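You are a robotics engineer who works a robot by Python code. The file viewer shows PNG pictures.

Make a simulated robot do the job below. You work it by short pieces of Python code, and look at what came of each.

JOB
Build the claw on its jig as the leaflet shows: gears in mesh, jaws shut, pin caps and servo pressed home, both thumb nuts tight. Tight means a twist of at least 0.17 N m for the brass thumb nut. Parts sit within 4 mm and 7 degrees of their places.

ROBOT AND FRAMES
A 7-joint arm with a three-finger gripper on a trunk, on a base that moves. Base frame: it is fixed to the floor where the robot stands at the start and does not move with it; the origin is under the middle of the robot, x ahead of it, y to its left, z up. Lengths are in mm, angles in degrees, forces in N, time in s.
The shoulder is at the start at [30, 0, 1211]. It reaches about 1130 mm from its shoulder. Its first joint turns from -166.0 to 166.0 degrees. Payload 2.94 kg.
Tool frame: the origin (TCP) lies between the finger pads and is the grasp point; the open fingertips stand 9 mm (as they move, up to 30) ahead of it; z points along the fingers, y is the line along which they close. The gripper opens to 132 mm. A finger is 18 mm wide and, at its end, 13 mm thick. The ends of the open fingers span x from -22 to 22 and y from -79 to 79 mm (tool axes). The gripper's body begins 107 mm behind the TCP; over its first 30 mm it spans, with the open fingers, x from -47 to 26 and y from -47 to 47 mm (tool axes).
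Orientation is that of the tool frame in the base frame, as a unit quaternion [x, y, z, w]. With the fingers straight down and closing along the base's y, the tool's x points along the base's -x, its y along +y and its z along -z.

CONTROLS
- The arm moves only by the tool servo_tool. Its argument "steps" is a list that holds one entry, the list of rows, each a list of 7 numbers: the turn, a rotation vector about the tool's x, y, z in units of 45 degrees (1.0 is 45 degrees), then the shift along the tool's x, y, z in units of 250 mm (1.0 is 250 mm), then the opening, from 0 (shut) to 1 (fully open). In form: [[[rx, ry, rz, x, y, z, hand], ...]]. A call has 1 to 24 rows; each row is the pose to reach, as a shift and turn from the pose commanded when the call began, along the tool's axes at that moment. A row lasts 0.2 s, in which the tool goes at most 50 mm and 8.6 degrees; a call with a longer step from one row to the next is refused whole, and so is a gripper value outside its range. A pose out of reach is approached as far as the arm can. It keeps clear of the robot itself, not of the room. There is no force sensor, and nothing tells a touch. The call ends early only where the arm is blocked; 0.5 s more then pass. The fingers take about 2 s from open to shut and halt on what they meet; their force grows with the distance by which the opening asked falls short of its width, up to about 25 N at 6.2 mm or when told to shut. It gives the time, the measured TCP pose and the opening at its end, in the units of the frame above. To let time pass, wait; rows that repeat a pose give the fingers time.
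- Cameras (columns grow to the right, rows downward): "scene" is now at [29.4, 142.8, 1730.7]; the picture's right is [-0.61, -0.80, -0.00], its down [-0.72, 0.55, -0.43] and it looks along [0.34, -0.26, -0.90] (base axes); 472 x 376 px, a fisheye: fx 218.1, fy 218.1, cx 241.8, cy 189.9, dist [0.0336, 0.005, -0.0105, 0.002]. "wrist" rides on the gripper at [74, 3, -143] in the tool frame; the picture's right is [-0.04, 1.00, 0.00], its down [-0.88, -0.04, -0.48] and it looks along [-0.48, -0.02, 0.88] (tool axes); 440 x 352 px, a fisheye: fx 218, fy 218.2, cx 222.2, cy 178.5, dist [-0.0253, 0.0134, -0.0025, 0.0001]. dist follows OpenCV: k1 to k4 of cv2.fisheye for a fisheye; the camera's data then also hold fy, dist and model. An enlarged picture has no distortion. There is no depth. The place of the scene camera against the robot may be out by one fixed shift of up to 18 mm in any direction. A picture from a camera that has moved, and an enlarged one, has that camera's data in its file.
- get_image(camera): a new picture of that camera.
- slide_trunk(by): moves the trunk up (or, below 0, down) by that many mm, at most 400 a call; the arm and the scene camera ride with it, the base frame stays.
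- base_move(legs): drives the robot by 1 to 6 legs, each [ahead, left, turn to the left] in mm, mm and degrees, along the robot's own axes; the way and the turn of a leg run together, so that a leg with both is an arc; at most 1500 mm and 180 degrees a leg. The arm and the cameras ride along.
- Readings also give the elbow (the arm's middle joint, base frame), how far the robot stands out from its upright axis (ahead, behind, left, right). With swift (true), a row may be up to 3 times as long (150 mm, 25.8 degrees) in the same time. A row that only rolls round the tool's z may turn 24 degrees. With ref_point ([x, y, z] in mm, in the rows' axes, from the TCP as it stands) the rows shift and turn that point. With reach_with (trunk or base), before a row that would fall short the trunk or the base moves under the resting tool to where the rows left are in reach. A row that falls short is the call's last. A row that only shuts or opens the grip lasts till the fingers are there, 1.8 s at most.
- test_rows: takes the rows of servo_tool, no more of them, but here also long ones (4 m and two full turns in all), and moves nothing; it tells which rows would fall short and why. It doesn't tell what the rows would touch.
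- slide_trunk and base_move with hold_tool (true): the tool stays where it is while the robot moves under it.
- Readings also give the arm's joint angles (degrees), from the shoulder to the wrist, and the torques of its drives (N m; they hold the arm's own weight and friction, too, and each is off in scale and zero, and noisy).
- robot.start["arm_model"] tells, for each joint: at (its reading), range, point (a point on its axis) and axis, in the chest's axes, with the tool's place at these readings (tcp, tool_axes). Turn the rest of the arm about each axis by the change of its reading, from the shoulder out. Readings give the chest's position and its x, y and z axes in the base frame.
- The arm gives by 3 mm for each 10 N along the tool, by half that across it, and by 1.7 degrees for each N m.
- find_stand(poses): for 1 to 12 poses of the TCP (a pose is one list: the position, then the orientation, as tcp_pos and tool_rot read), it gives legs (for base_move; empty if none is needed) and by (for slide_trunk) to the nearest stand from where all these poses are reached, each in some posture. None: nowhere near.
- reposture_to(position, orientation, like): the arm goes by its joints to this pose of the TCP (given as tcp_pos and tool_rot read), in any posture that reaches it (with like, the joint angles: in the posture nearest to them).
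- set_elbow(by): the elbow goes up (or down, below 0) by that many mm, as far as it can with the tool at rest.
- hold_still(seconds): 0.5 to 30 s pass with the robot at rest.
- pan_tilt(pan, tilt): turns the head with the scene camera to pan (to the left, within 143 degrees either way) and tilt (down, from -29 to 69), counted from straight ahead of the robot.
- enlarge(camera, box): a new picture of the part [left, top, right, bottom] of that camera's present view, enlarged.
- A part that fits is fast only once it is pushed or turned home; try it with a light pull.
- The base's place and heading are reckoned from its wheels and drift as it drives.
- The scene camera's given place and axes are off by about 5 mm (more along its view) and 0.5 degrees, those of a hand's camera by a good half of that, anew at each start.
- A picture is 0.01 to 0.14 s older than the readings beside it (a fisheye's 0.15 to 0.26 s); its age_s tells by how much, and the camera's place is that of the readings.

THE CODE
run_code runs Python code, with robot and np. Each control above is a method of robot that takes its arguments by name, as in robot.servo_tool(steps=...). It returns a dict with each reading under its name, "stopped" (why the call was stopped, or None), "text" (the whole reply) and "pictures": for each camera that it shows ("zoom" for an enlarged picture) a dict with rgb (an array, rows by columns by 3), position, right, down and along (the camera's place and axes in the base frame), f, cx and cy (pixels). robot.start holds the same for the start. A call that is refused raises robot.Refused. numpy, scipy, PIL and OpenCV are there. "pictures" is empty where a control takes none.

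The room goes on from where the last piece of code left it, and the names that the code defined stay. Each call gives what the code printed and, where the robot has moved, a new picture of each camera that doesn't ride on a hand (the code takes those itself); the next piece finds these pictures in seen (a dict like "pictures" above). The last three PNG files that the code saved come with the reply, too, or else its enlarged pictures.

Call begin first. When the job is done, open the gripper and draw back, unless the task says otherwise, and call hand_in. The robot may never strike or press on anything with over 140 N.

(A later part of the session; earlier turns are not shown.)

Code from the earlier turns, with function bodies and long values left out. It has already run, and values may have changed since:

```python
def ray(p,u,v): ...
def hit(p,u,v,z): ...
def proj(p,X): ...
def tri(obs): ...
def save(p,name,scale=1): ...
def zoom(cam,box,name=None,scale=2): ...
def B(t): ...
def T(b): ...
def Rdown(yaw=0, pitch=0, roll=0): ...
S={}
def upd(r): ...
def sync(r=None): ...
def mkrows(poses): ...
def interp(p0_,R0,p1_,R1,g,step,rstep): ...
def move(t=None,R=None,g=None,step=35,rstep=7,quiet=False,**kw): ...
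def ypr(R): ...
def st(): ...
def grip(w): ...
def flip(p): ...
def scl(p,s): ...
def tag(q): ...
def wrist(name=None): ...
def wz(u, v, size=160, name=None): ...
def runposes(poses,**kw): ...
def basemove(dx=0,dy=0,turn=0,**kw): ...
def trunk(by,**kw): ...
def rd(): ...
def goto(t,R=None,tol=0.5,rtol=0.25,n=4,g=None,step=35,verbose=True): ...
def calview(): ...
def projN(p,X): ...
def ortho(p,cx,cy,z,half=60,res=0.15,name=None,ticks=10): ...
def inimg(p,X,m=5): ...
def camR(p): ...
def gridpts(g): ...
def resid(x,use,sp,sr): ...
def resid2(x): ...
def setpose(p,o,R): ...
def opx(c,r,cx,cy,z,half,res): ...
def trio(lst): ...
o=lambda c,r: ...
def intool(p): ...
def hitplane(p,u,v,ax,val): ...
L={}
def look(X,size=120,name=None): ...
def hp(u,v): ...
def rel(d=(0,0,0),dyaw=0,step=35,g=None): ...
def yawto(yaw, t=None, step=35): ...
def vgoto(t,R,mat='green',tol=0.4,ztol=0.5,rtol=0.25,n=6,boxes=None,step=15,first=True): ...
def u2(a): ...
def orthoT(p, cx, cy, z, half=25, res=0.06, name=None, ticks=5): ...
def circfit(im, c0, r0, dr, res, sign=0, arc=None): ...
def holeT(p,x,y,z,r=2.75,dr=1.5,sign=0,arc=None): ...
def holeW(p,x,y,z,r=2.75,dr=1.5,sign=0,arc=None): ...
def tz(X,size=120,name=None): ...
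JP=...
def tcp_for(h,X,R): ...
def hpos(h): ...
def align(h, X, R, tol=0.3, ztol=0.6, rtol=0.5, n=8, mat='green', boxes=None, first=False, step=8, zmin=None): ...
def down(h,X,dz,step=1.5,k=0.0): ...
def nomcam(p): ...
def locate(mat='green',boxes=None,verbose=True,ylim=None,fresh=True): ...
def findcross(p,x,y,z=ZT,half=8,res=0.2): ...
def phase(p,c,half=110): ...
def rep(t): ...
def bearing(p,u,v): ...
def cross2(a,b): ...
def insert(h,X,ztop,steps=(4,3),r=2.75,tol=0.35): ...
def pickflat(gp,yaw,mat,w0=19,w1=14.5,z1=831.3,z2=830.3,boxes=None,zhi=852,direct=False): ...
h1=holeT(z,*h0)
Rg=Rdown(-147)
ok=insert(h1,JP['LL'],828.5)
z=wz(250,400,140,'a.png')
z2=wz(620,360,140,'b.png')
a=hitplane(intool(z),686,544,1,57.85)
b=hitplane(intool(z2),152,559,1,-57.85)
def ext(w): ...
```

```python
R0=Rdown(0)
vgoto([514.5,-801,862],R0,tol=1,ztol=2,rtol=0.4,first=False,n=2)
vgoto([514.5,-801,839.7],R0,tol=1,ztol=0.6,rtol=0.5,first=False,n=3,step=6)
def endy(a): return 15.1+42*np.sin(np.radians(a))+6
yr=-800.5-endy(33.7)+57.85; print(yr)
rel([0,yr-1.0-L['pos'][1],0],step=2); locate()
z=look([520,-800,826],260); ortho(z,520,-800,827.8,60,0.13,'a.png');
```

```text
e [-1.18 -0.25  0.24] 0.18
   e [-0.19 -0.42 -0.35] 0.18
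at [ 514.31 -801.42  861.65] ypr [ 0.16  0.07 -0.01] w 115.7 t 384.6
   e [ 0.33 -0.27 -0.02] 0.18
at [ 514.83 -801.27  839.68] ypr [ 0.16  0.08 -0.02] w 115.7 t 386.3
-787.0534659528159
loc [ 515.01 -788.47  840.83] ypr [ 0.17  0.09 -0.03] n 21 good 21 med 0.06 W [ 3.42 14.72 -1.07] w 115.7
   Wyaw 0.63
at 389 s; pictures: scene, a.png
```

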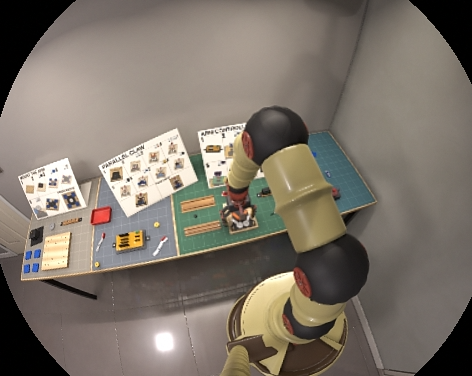

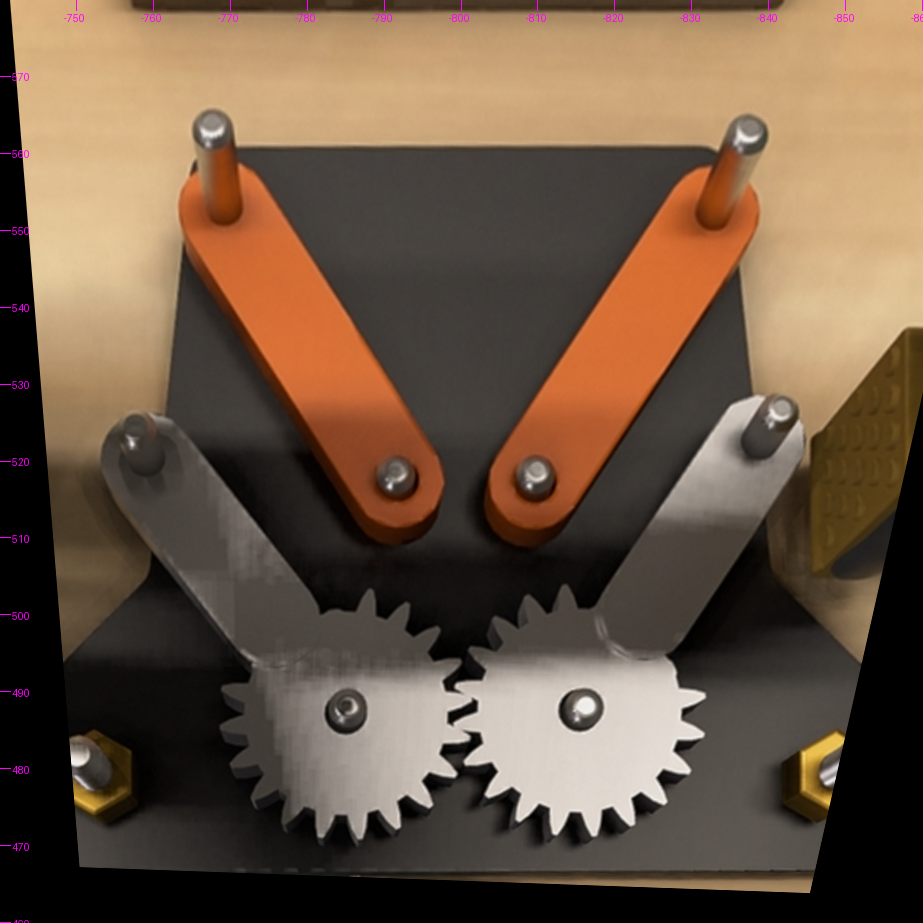

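```python
yl=-800.5+endy(31.2)-57.85
rel([0,-18,-0.7],step=6); locate(verbose=False)
rel([0,yl+1.5-L['pos'][1],0],step=1.5); locate()
z=look([520,-800,826],260); ortho(z,520,-800,827.8,60,0.13,'a.png');
```

```text
loc [ 515.8  -813.38  839.82] ypr [ 0.16  0.07 -0.02] n 25 good 25 med 0.06 W [ 4.3  14.53  0.12] w 115.7
   Wyaw 0.62
at 392 s; pictures: scene, a.png
```

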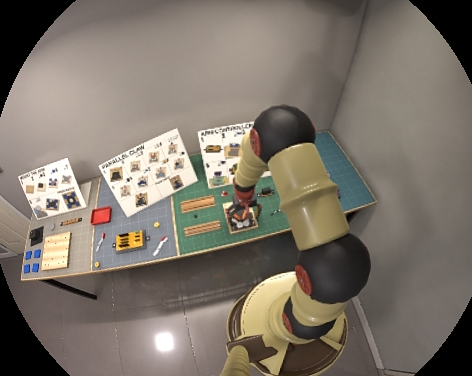

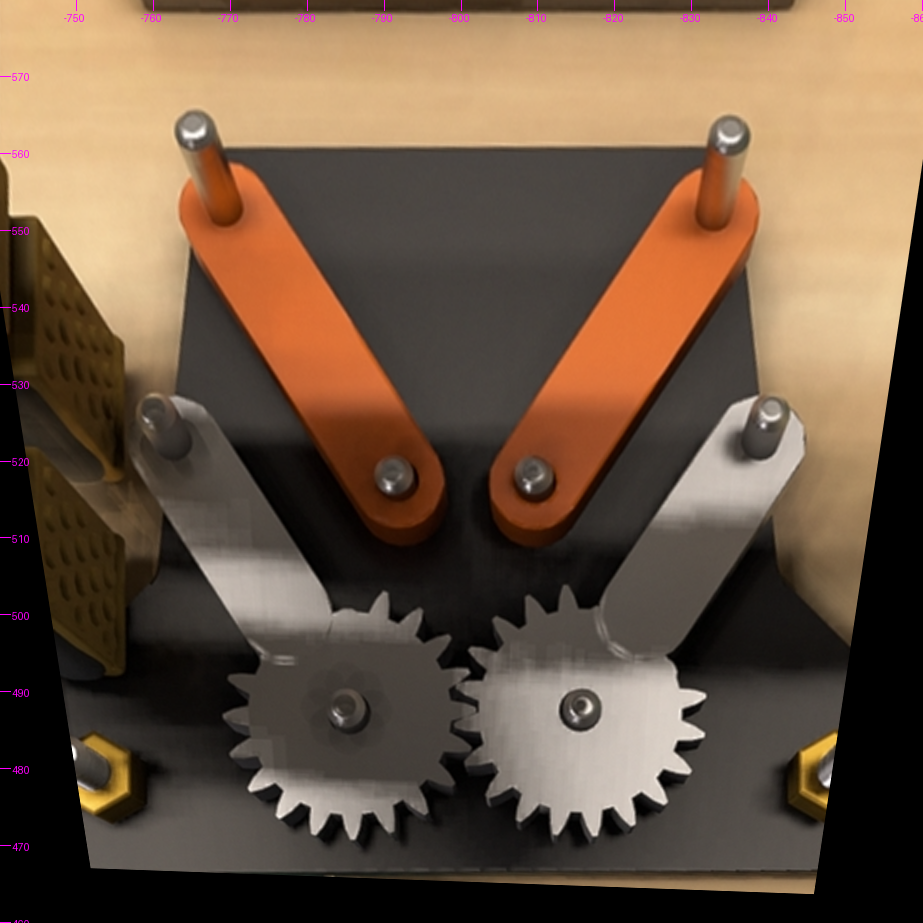

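```python
rel([0,-1.0,0],step=1.0); locate()
za=look([535,-800,826],230); ortho(za,535,-800,827.8,50,0.11,'a.png')
rel([0,10,0],step=5); rel([0,0,40],step=12); 
yawto(0,rep([600,-800,885])); locate()
zb=look([535,-800,826],230); ortho(zb,535,-800,827.8,50,0.11,'b.png');
```

```text
loc [ 516.24 -814.51  839.17] ypr [ 0.16  0.07 -0.01] n 25 good 25 med 0.05 W [ 3.55 14.    0.37] w 115.7
   Wyaw 0.62
t 396.4 tcpT [ 595.98 -812.96  883.1 ] err [-0.46  1.03 -1.53] ypr [ 0.12 -0.08 -0.24] w 115.7 q [-4.8, 20.9, 38.9, 86.9, -0.4, 33.0, 4.2]
loc [ 600.3  -797.65  883.92] ypr [ 0.65 -0.23 -0.2 ] n 32 good 30 med 0.06 W [ 4.63 15.32  0.92] w 115.7
   Wyaw 0.57
at 397 s; pictures: scene, a.png, b.png
```

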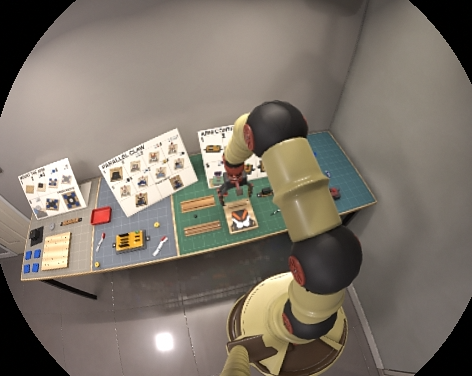

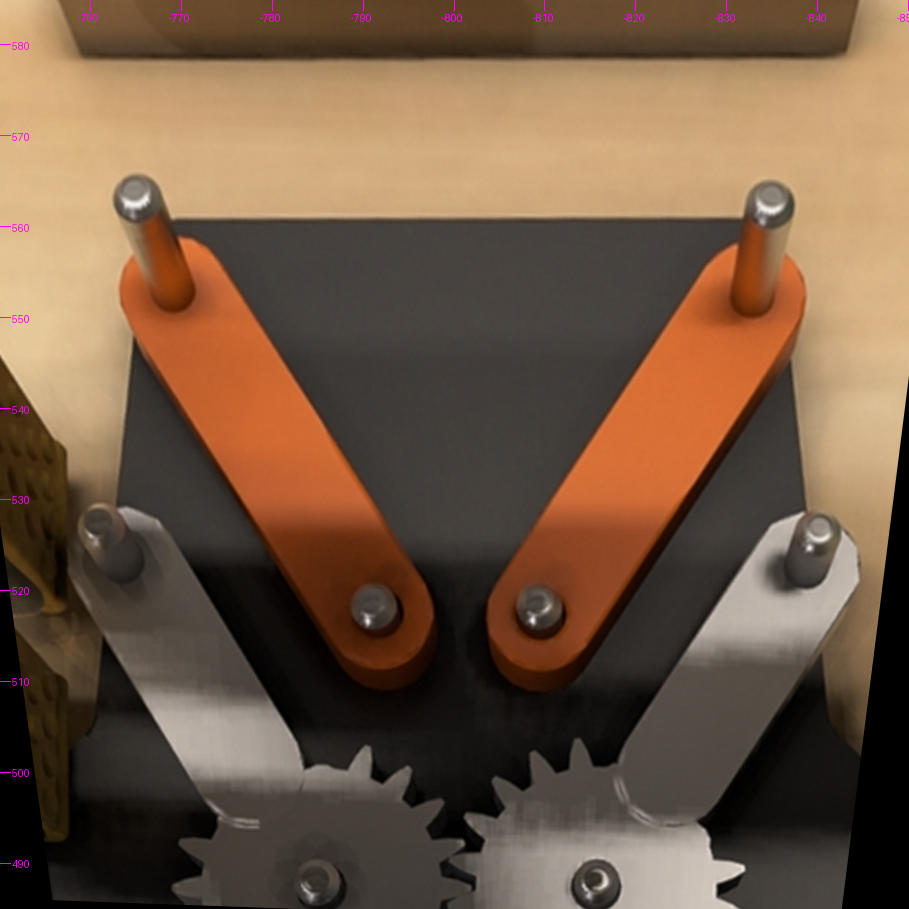

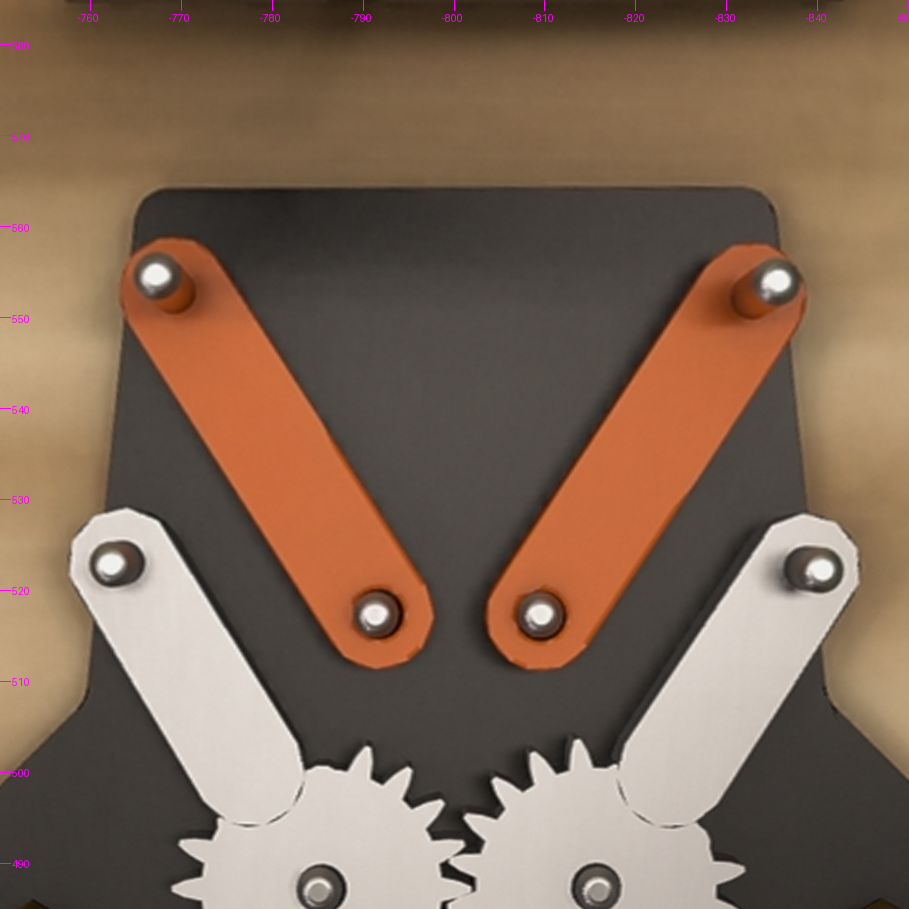

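```python
o=lambda c,r: opx(c,r,535,-800,827.8,50,0.11)
PT={}
for k,(a,b) in dict(oL=((135,190),(155,275)),oR=((771,197),(778,281.5)),gL=((99,519),(110,564)),gR=((818,527),(821,569.5))).items():
    PT[k],res=trio([(za,o(*a)),(zb,o(*b))]); print(k,PT[k],res)
for s_ in 'LR':
    d=(PT['o'+s_]-PT['g'+s_])[:2]; print(s_,np.linalg.norm(d),np.degrees(np.arctan2(d[1],d[0])))
grip(40)
move(rep([540,-700,960]))
basemove(0,330)
move(rep([500,-400,900]),Rdown(-30)); S['yaw']=-30
locate('blue'); locate('blue'); save(L['full'],'a.png')
```

```text
oL [ 552.78 -769.21  842.18] [0.09 0.09]
oR [ 552.09 -832.64  842.17] [0. 0.]
gL [ 523.16 -763.68  836.37] [0.11 0.11]
gR [ 522.54 -838.48  836.01] [0.02 0.02]
L 30.125380279307524 -10.573964684946574
R 30.119945346507834 11.166140910481888
t 398.4 tcpT [ 595.57 -812.94  882.8 ] err [-0.88  1.06 -1.83] ypr [ 0.12 -0.1  -0.13] w 39.8 q [-4.7, 20.9, 39.0, 86.9, -0.1, 32.8, 3.9]
t 399.8 tcpT [ 537.8  -716.24  957.  ] err [ 2.44 -0.92 -2.08] ypr [ 0.12 -0.1  -0.13] w 39.8 q [-16.0, 9.8, 37.8, 95.4, -0.2, 36.7, 15.3]
base T [   9.25 -515.21    0.  ] 16.4 None
t 402.6 tcpT [ 543.17 -381.18  956.9 ] err [0. 0. 0.] ypr [ 0.01 -0.08 -0.24] w 39.8 q [-16.1, 9.8, 37.8, 95.4, -0.2, 36.7, 15.3]
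t 403.9 tcpT [ 495.19 -415.69  898.8 ] err [-0.18 -0.37 -0.28] ypr [-30.12   0.13   0.1 ] w 39.8 q [-13.5, 8.5, 43.3, 101.2, 0.4, 26.7, 42.4]
loc [ 496.71 -403.19  898.87] ypr [-29.6    0.13   0.07] n 17 good 17 med 0.06 W [ 1.15 11.99 -0.13] w 39.8
   Wyaw 0.47
loc [ 496.54 -403.18  898.49] ypr [-29.56   0.14   0.05] n 17 good 17 med 0.06 W [ 0.98 12.   -0.61] w 39.8
   Wyaw 0.45
at 405 s; pictures: scene, a.png
```

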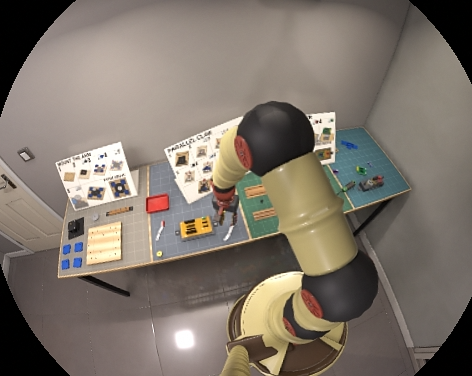

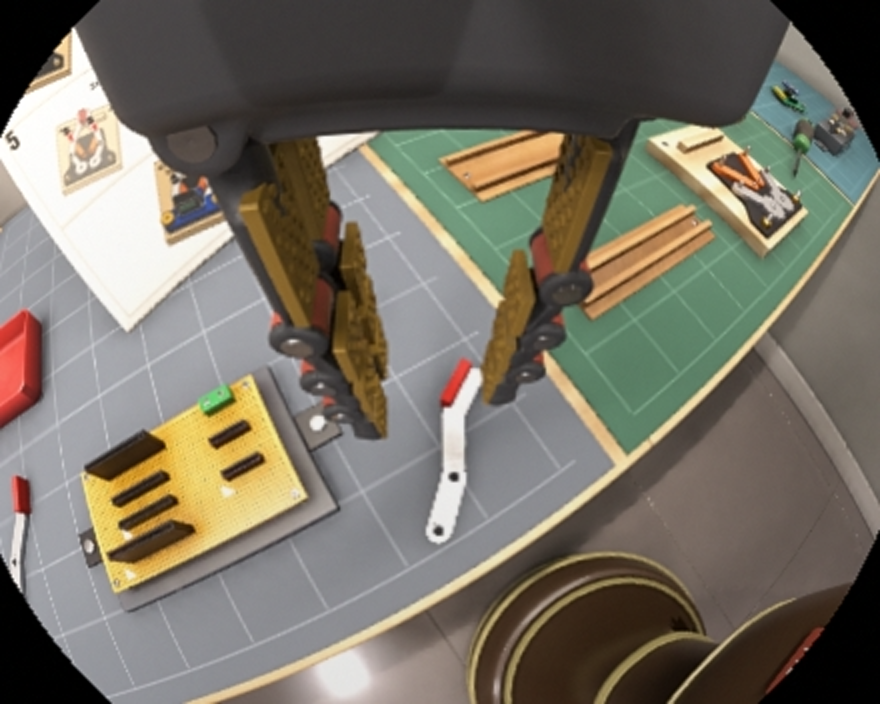

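```python
zj=look([485,-408,808],220,'a.png'); ortho(zj,485,-408,808,55,0.12,'b.png');
```

```text
at 405 s; pictures: a.png, b.png
```

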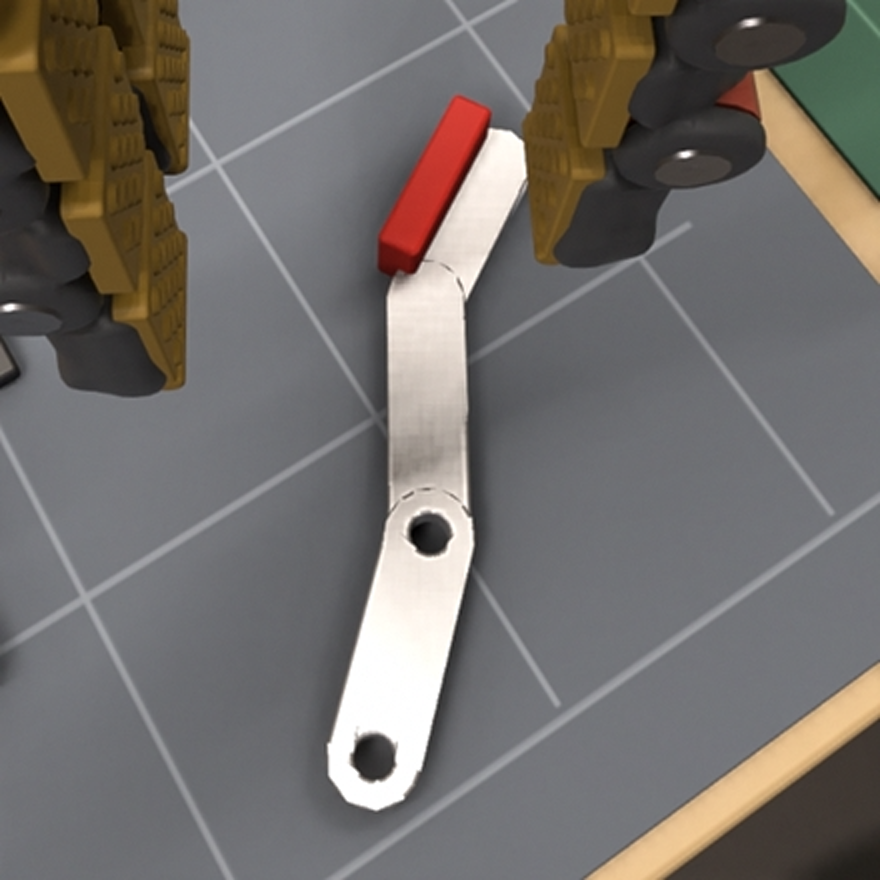

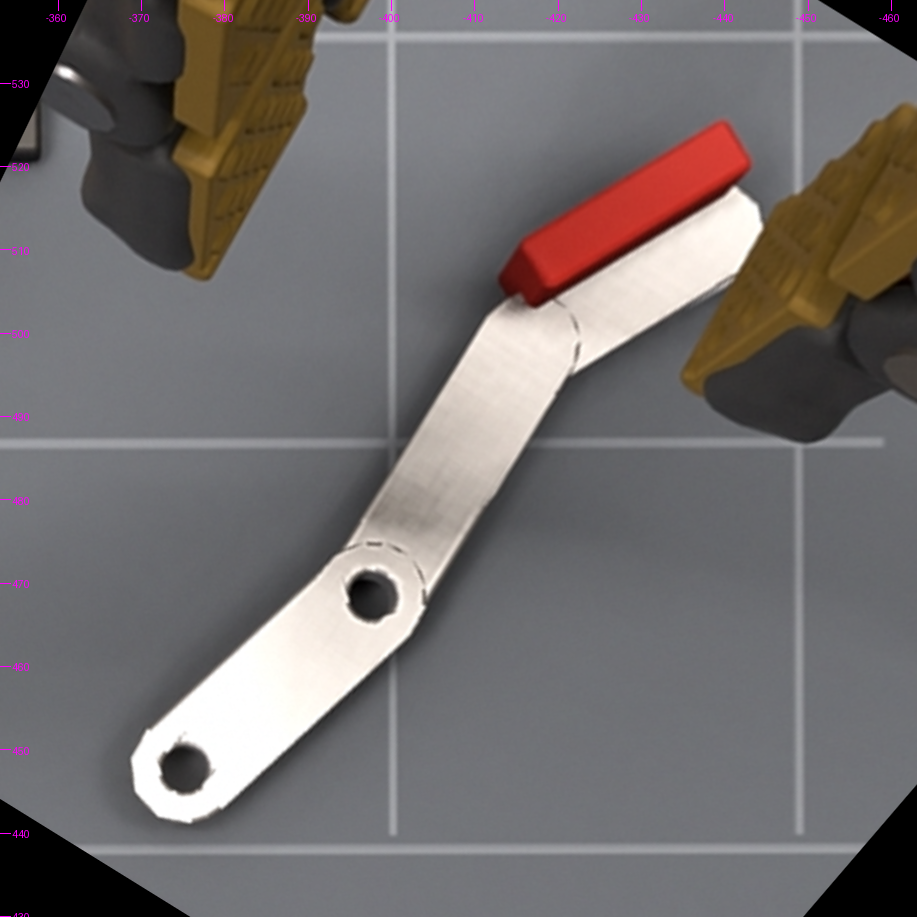

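```python
he=holeW(zj,447.8,-375.2,808,r=3,sign=1); hm=holeW(zj,468.5,-397.7,808,r=3,sign=1); d=hm-he; aj=np.degrees(np.arctan2(d[1],d[0])); print(aj,np.linalg.norm(d))
ya=aj+7.1
pickflat(hm+1.4*u2(ya+90),ya,'blue',w0=24,w1=19,z1=831.8,z2=830.7,zhi=856)
zt=L['pos'][2]-808
def inT(X): return L['rot'].inv().apply(B(np.array(X)-L['pos']))
z=tz([15,0,zt],150); hm0=holeT(z,*inT(hm),r=3,sign=1); he0=holeT(z,*inT(he),r=3,sign=1)
rel([0,0,6],step=2); rel([0,0,25],step=6); rd(); print(S['w'])
z=tz([15,0,zt],150,'a.png'); hm1=holeT(z,*hm0,r=3); he1=holeT(z,*he0,r=3); tz([-5,0,zt],260,'b.png');
```

```text
hole T [ 447.68 -375.1   808.  ] r 3.07 e 0.050
hole T [ 468.39 -397.63  808.  ] r 3.12 e 0.068
-47.41236563837584 30.608132755483975
t 405.9 tcpT [ 495.33 -414.9   899.5 ] err [-0.03  0.42  0.42] ypr [-30.12   0.11  -0.01] w 23.4 q [-13.6, 8.6, 43.3, 101.2, 0.2, 26.9, 42.5]
t 406.9 tcpT [ 467.6  -408.72  879.5 ] err [-0.71 -0.16 -1.11] ypr [-40.56   0.02   0.11] w 23.4 q [-15.1, 7.7, 45.5, 103.7, 0.4, 22.7, 54.4]
   e [ 0.06 -0.78 -0.38] 0.37
at [ 469.35 -397.35  849.62] ypr [-39.97   0.05   0.15] w 23.4 t 409.4
   e [0.14 0.62 0.68] 0.17
   e [0.17 0.59 0.68] 0.17
   e [ 0.58 -0.5   0.05] 0.18
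at [ 469.87 -397.07  831.85] ypr [-40.48   0.07   0.04] w 23.4 t 412.9
t 414.0 tcpT [ 468.88 -409.34  831.3 ] err [ 1.18 -0.85 -0.2 ] ypr [-40.92   0.09  -0.14] w 18.6 q [-15.2, 13.1, 48.0, 100.6, 0.0, 18.2, 55.2]
t 416.6 tcpT [ 468.37 -408.96  830.7 ] err [ 0.67 -0.48  0.34] ypr [-40.92  -0.05  -0.22] w 15.2 q [-15.3, 13.3, 48.1, 100.5, -0.1, 18.1, 55.4]
loc [ 469.77 -396.82  830.76] ypr [-40.45   0.04  -0.18] n 14 good 14 med 0.07 W [ 1.21 12.2   0.06] w 15.2
   Wyaw 0.46
hole tool [-0.35 -0.95 22.76] r 3.05 e 0.083
hole tool [30.39  2.8  22.77] r 3.08 e 0.055
15.2
hole tool [ 0.02 -0.92 22.76] r 3.16 e 0.081
hole tool [30.36  2.82 22.77] r 3.11 e 0.077
at 420 s; pictures: scene, a.png, b.png
```

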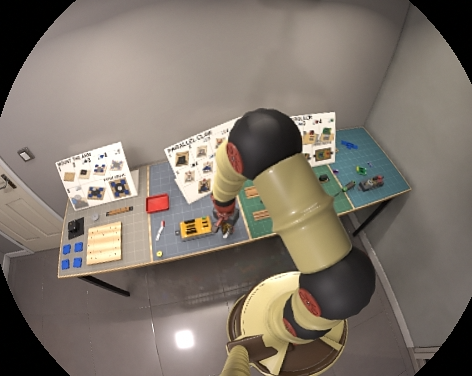

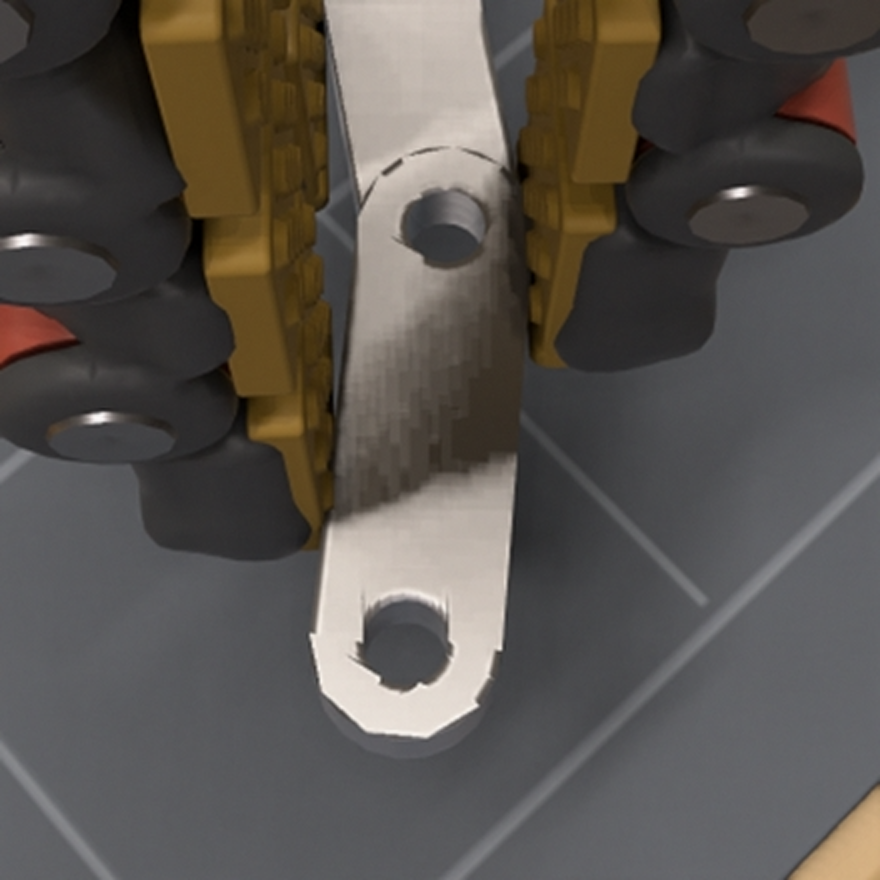

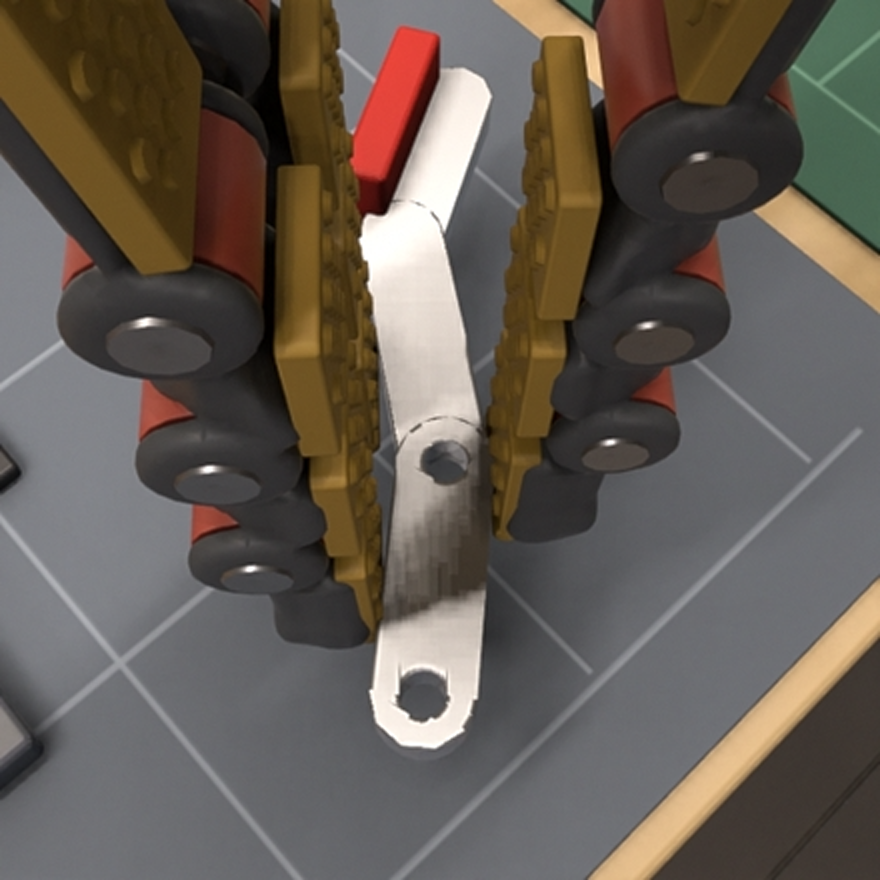

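```python
hm1=np.array([-0.05,-0.93,zt]); he1=np.array([30.38,2.81,zt]); hc=(hm1+he1)/2
Xc=(PT['oR']+PT['gR'])[:2]/2
Rg=Rdown(11.2+7.0); tgt=tcp_for(hc,[*Xc,880],Rg)
rel([0,0,70],step=20)
yawto(18.2,rep(tgt+[0,0,30]),step=30)
move(rep(tgt),step=15); locate(); locate()
z=tz(hc,150); holeT(z,*hm1,r=3); holeT(z,*he1,r=3)
align(hc,[*Xc,858],Rg,tol=1,ztol=1.5,n=3,step=10)
align(hc,[*Xc,850],Rg,rtol=0.4)
print(hpos(hm1)-PT['oR'],hpos(he1)-PT['gR'])
z=tz(hc,150,'a.png')
```

```text
t 425.9 tcpT [ 550.19 -845.86  931.2 ] err [-0.61 -1.94 -1.5 ] ypr [18.15 -0.14  0.07] w 15.2 q [32.1, 22.7, 34.0, 82.2, 0.3, 40.9, -51.5]
t 426.8 tcpT [ 550.65 -844.74  901.9 ] err [-0.15 -0.82 -0.8 ] ypr [18.15 -0.14  0.07] w 15.2 q [32.0, 25.0, 35.0, 81.4, 0.4, 38.3, -51.5]
loc [ 554.48 -831.35  901.72] ypr [18.77 -0.11  0.22] n 31 good 31 med 0.08 W [ 3.66 13.55  0.12] w 15.2
   Wyaw 0.56
loc [ 554.51 -831.34  901.85] ypr [18.77 -0.11  0.21] n 31 good 31 med 0.07 W [ 3.79 13.53  0.15] w 15.2
   Wyaw 0.60
hole tool [-0.23 -1.11 22.76] r 2.87 e 0.025
hole tool [30.13  2.87 22.76] r 3.27 e 0.054
   e [0.91 0.17 0.47] 0.30
point at [ 538.23 -835.39  858.47] tcp [ 552.95 -831.64  881.24] ypr [18.27 -0.04  0.29] w 15.2 t 430.0
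   e [-0.07 -0.11 -0.76] 0.27
   e [ 0.3   0.2  -0.81] 0.28
   e [ 0.23  0.16 -0.84] 0.29
   e [-0.34 -0.08  0.28] 0.29
   e [-0.33  0.01  0.33] 0.28
   e [-0.34  0.01  0.32] 0.29
   e [-0.35  0.01  0.32] 0.29
   e [0.95 0.1  0.34] 0.29
point at [ 538.27 -835.46  850.34] tcp [ 552.98 -831.71  873.1 ] ypr [18.28 -0.04  0.27] w 15.2 t 437.2
[1.21 0.18 8.16] [ 0.69  0.02 14.33]
at 437 s; pictures: scene, a.png
```

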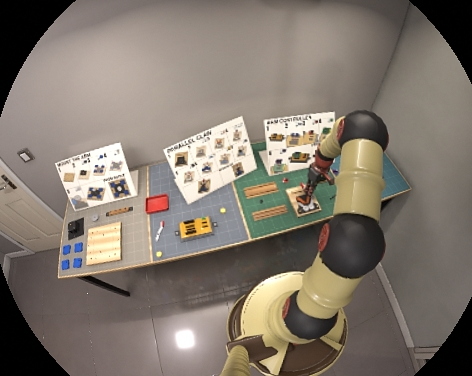

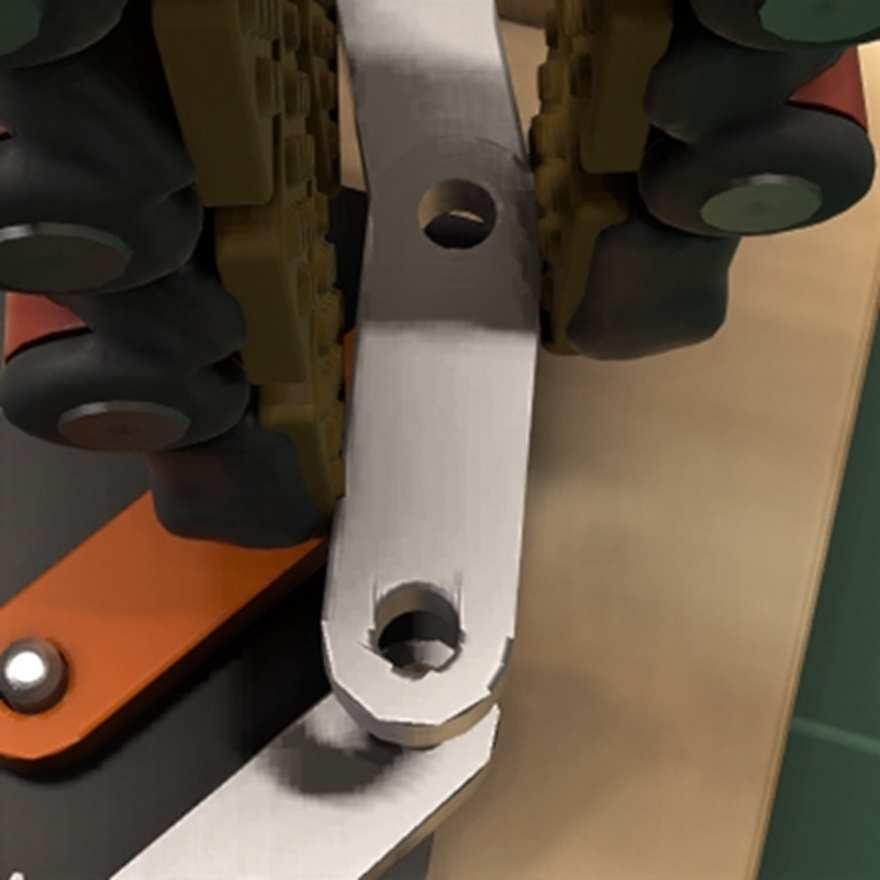

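```python
hm1=holeT(z,-0.23,-1.11,zt,r=2.9); he1=np.array([30.2,2.85,zt]); hc=(hm1+he1)/2
align(hc,[*Xc,849.8],Rg,rtol=0.5,tol=0.42,ztol=0.8)
print(hpos(hm1)-PT['oR'],hpos(he1)-PT['gR'])
if np.linalg.norm(hpos(hc)[:2]-Xc)<0.5:
    down(hc,Xc,hpos(hc)[2]-843.6,k=0.3)
    print(hpos(hm1)-PT['oR'],hpos(he1)-PT['gR'])
z=tz(hc,150,'a.png'); holeT(z,*hm1,r=2.9);
```

```text
hole tool [-0.25 -1.12 22.76] r 2.85 e 0.025
   e [-0.84 -0.11  0.54] 0.28
   e [ 0.46 -0.    0.6 ] 0.29
   e [ 0.42 -0.05  0.61] 0.28
   e [-0.25  0.55 -0.35] 0.28
   e [-0.26  0.54 -0.35] 0.28
   e [ 0.7  -0.43 -0.33] 0.29
   e [ 0.71 -0.39 -0.33] 0.29
   e [ 0.    0.24 -0.32] 0.28
point at [ 537.32 -835.32  849.48] tcp [ 551.83 -831.55  872.25] ypr [18.27 -0.05  0.27] w 15.2 t 444.3
[0.31 0.22 7.31] [-0.31  0.27 13.47]
down: hole [ 536.91 -835.5   844.  ] off [-0.41  0.06] lag -1.96 ypr [18.27 -0.04  0.26] tq [-39.4, -19.9, -9.78] w 15.2
[-0.11  0.03  1.83] [-0.72  0.09  8.  ]
hole tool [-0.24 -1.12 22.76] r 2.83 e 0.022
at 446 s; pictures: scene, a.png
```

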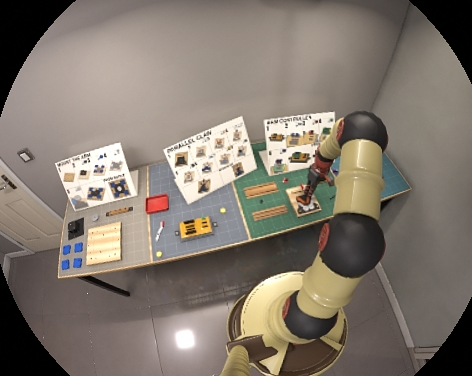

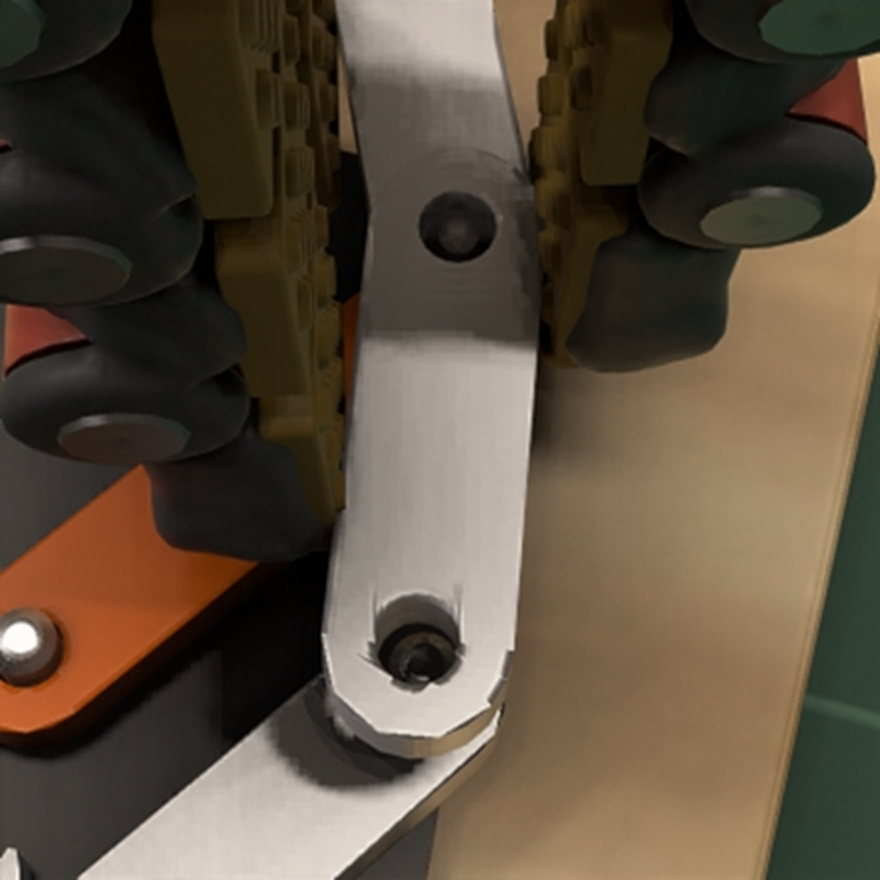

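```python
down(hc,Xc,4,k=0.8); z=tz(hc,150,'a.png')
down(hc,Xc,3,k=0.5)
down(hc,Xc,max(0.5,hpos(hc)[2]-834.6),k=0.5); z=tz(hc,150,'b.png')
```

```text
down: hole [ 536.85 -835.49  839.73] off [-0.47  0.07] lag -1.56 ypr [18.28 -0.05  0.26] tq [-39.5, -19.13, -10.37] w 15.2
down: hole [ 537.12 -835.72  836.48] off [-0.2  -0.16] lag -1.66 ypr [18.27 -0.04  0.27] tq [-39.95, -19.7, -9.91] w 15.2
down: hole [ 537.42 -835.38  835.58] off [0.1  0.18] lag -1.18 ypr [18.28 -0.04  0.27] tq [-39.17, -18.91, -10.57] w 15.2
at 450 s; pictures: scene, a.png, b.png
```

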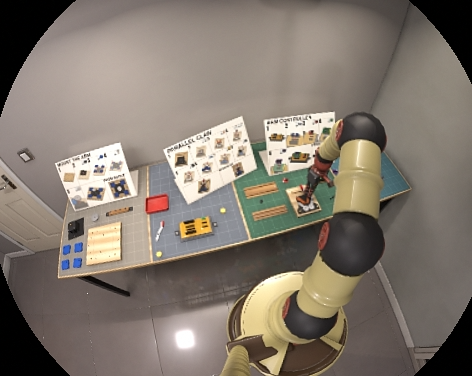

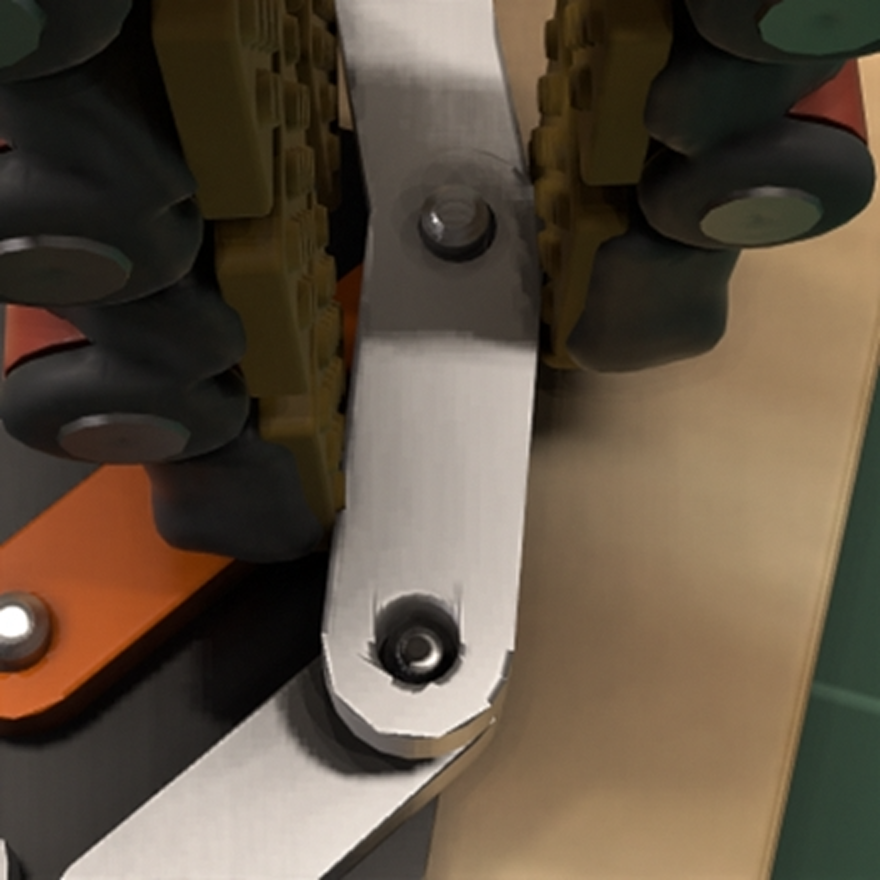

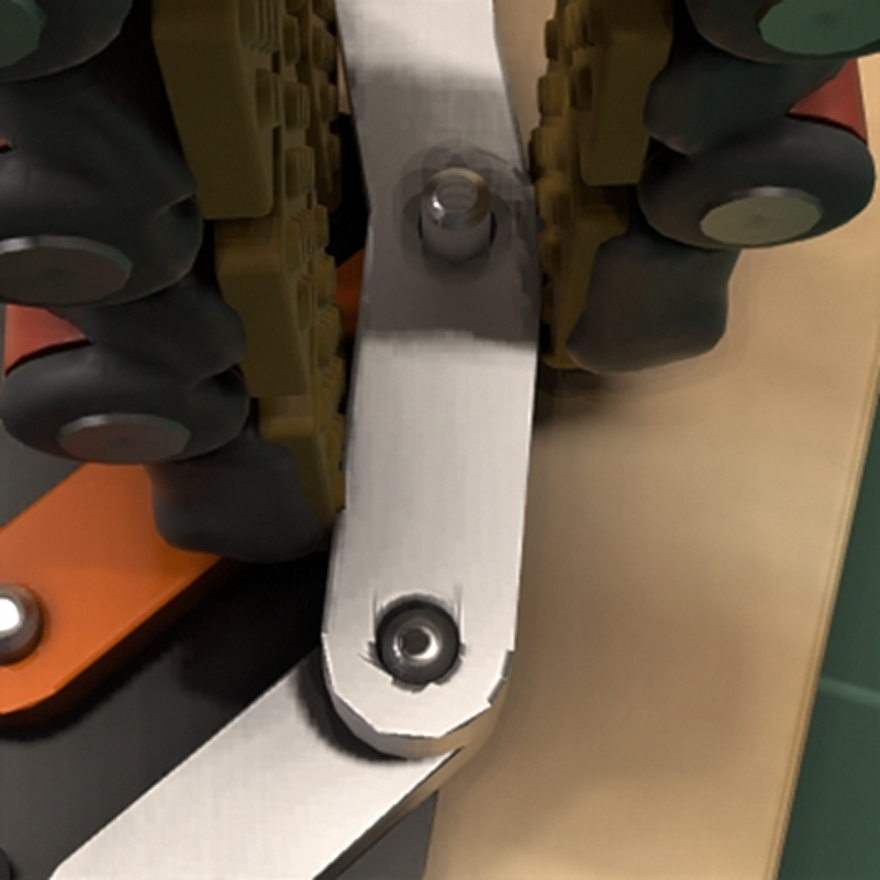

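```python
down(hc,Xc,0.9)
grip(21); rel([0,0,20],step=4); rel([0,0,20],step=15); grip(100)
yawto(0,rep([620,-800,900])); locate()
zb=look([555,-800,830],330); ortho(zb,555,-800,833.8,75,0.165,'b.png');
```

```text
down: hole [ 537.69 -835.04  834.61] off [0.37 0.52] lag -1.28 ypr [18.28 -0.04  0.26] tq [-39.05, -19.96, -10.33] w 15.2
t 451.5 tcpT [ 546.71 -845.27  857.2 ] err [-0.47 -0.43 -1.18] ypr [17.68  0.36 -0.01] w 20.9 q [31.9, 28.6, 36.6, 80.0, -0.4, 34.6, -50.3]
t 455.5 tcpT [ 547.  -846.   896.6] err [-0.17 -1.15 -1.78] ypr [17.78  0.11  0.03] w 99.2 q [32.2, 25.1, 35.3, 81.6, -0.1, 37.8, -50.9]
t 456.5 tcpT [ 613.64 -813.53  897.8 ] err [-1.09  0.45 -1.93] ypr [-0.22 -0.05  0.34] w 99.2 q [26.7, 30.4, 32.5, 75.3, 0.5, 41.6, -27.9]
loc [ 617.15 -800.06  898.99] ypr [ 0.42 -0.3   0.35] n 35 good 31 med 0.06 W [ 2.22 13.03 -0.01] w 99.2
   Wyaw 0.56
at 457 s; pictures: scene, b.png
```

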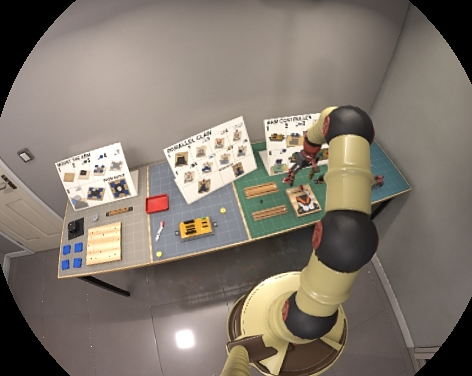

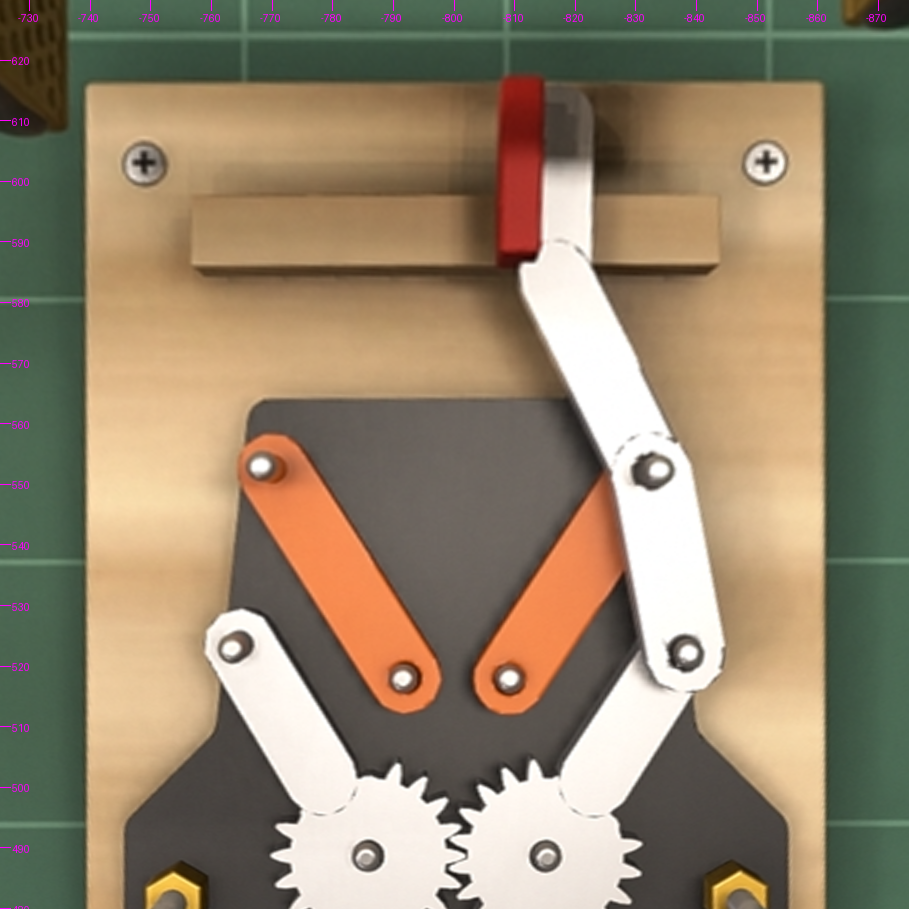

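```python
grip(40)
move(rep([540,-700,960]))
yawto(-20,rep([545,-85,960]))
move(rep([555,-85,900]))
locate('blue'); locate('blue'); save(L['full'],'a.png')
zj=look([560,-85,808],230); ortho(zj,560,-85,808,55,0.12,'b.png');
```

```text
t 458.3 tcpT [ 614.55 -813.29  899.2 ] err [-0.18  0.68 -0.53] ypr [-0.11  0.06  0.36] w 39.8 q [26.6, 30.4, 32.4, 75.2, 0.4, 41.9, -27.9]
t 460.3 tcpT [ 537.52 -712.17  959.7 ] err [-0.26  0.87 -0.31] ypr [-0.11 -0.05  0.34] w 39.7 q [20.8, 11.7, 36.6, 93.5, 0.5, 38.2, -22.1]
t 464.8 tcpT [541.68 -96.82 960.2 ] err [-1.1   1.21  0.19] ypr [-20.12  -0.11   0.  ] w 40.0 q [-41.0, 26.9, 29.6, 75.6, 0.0, 47.4, 60.2]
t 465.8 tcpT [550.39 -95.81 902.  ] err [-2.39  2.23  1.99] ypr [-20.12  -0.11   0.12] w 39.6 q [-40.6, 32.3, 31.0, 73.0, 0.0, 43.1, 59.8]
loc [550.2  -82.09 900.07] ypr [-19.61  -0.19   0.06] n 13 good 13 med 0.06 W [-1.22 12.78 -0.83] w 40.0
   Wyaw 0.53
loc [549.91 -82.34 900.36] ypr [-19.61  -0.21   0.07] n 13 good 13 med 0.06 W [-1.55 12.44 -0.44] w 40.0
   Wyaw 0.52
at 467 s; pictures: scene, a.png, b.png
```

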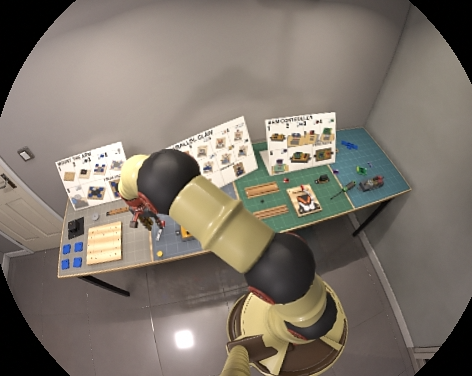

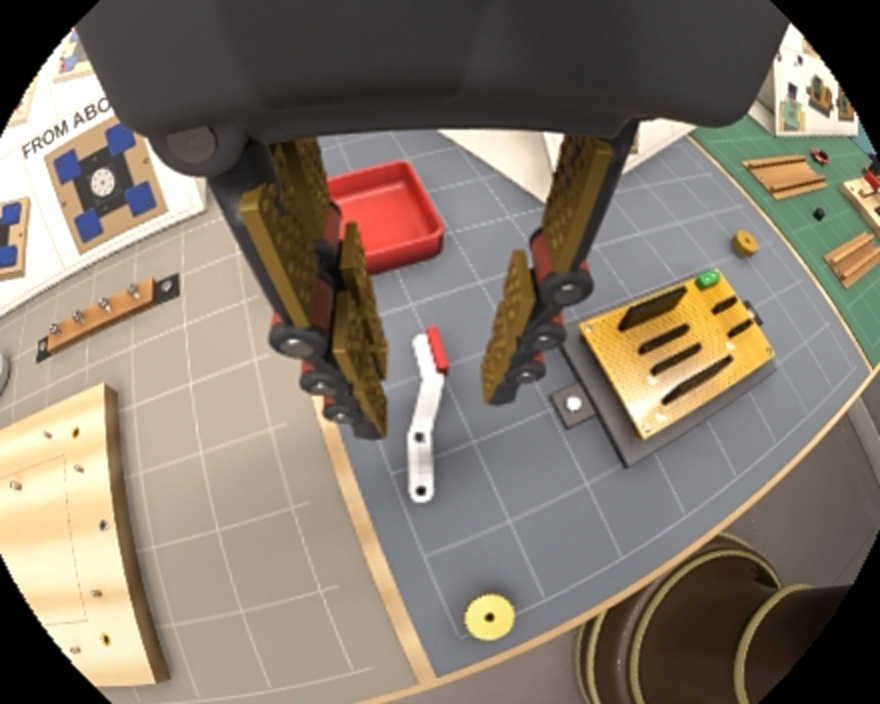

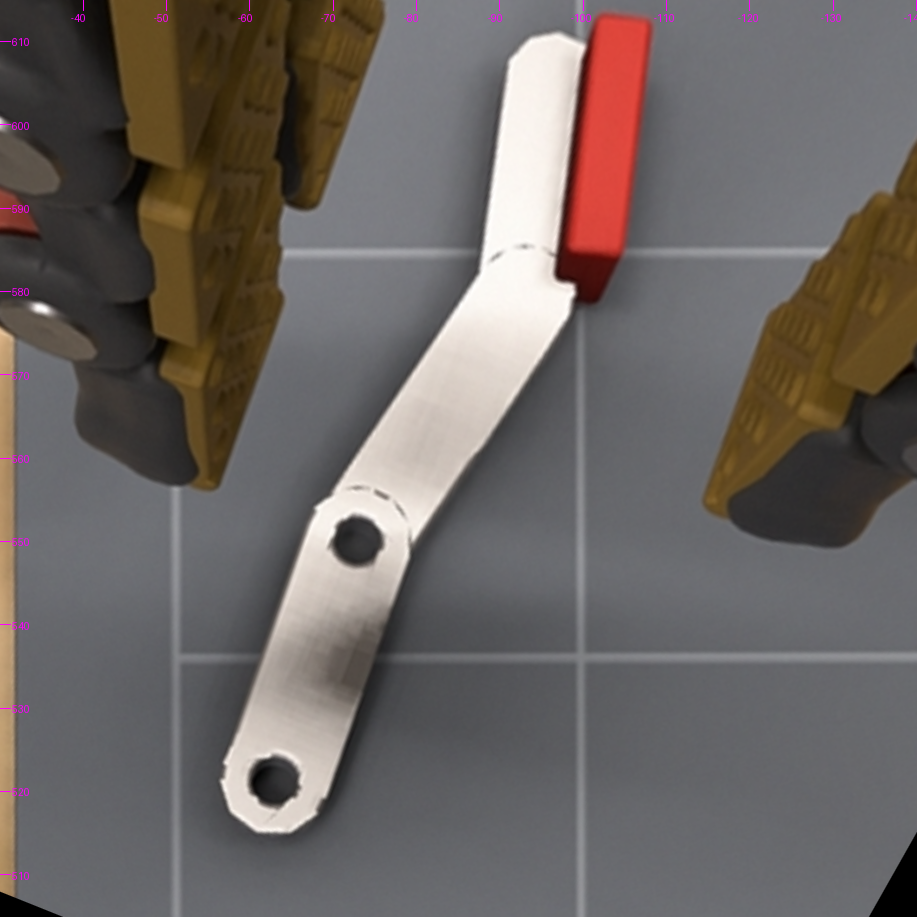

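```python
he=holeW(zj,521.3,-63.0,808,r=2.95,sign=1); hm=holeW(zj,550.1,-72.9,808,r=2.95,sign=1); d=hm-he; aj=np.degrees(np.arctan2(d[1],d[0])); print(aj,np.linalg.norm(d))
ya=aj-6.1
pickflat(hm-0.7*u2(ya+90),ya,'blue',w0=22,w1=17,z1=831.6,z2=830.5,zhi=856)
zt=L['pos'][2]-808
z=tz([15,0,zt],150); hm0=holeT(z,*inT(hm),r=2.9); he0=holeT(z,*inT(he),r=2.9)
rel([0,0,6],step=2); rel([0,0,25],step=6); rd(); print(S['w'])
z2=tz([15,0,zt],150); hm1=holeT(z2,*hm0,r=2.9); he1=holeT(z2,*he0,r=2.9); orthoT(z,15,0,zt,24,0.06,'a.png'); orthoT(z2,15,0,zt,24,0.06,'b.png');
```

```text
hole T [521.18 -62.85 808.  ] r 3.14 e 0.074
hole T [549.98 -72.81 808.  ] r 3.11 e 0.078
-19.072976210279467 30.475699730719548
t 468.4 tcpT [551.59 -95.35 900.  ] err [-1.19  2.69 -0.01] ypr [-20.12  -0.11   0.  ] w 21.7 q [-40.6, 32.4, 31.0, 73.0, 0.0, 43.2, 59.8]
t 469.8 tcpT [550.57 -84.01 882.2 ] err [-0.66  1.88  1.76] ypr [-25.17  -0.11   0.12] w 21.7 q [-41.4, 34.9, 31.1, 71.2, 0.0, 42.4, 65.5]
   e [ 0.2  -0.56  0.25] 0.16
at [549.88 -74.01 850.25] ypr [-25.07  -0.08  -0.1 ] w 22.0 t 472.4
   e [-1.28 -1.62  1.06] 0.14
   e [ 0.17 -0.22 -0.05] 0.15
at [549.86 -73.67 831.55] ypr [-25.08  -0.08  -0.09] w 22.1 t 475.9
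t 476.9 tcpT [553.01 -86.25 831.8 ] err [ 1.56  0.27 -0.24] ypr [-25.75   0.14   0.33] w 16.9 q [-41.1, 39.0, 32.3, 69.4, 0.4, 38.7, 65.4]
t 479.0 tcpT [553.48 -86.4  829.6 ] err [ 2.04  0.11 -0.6 ] ypr [-25.75   0.24   0.21] w 12.7 q [-41.1, 39.2, 32.3, 69.3, 0.4, 38.8, 65.4]
loc [550.19 -74.01 830.45] ypr [-25.13   0.12   0.13] n 8 good 8 med 0.11 W [-3.2  12.36  0.85] w 12.7
   Wyaw 0.58
hole tool [ 0.47  1.31 22.45] r 2.85 e 0.023
hole tool [30.96 -2.76 22.51] r 3.12 e 0.085
12.7
hole tool [ 0.42  1.34 22.45] r 2.91 e 0.043
hole tool [30.87 -2.8  22.51] r 3.19 e 0.112
at 483 s; pictures: scene, a.png, b.png
```

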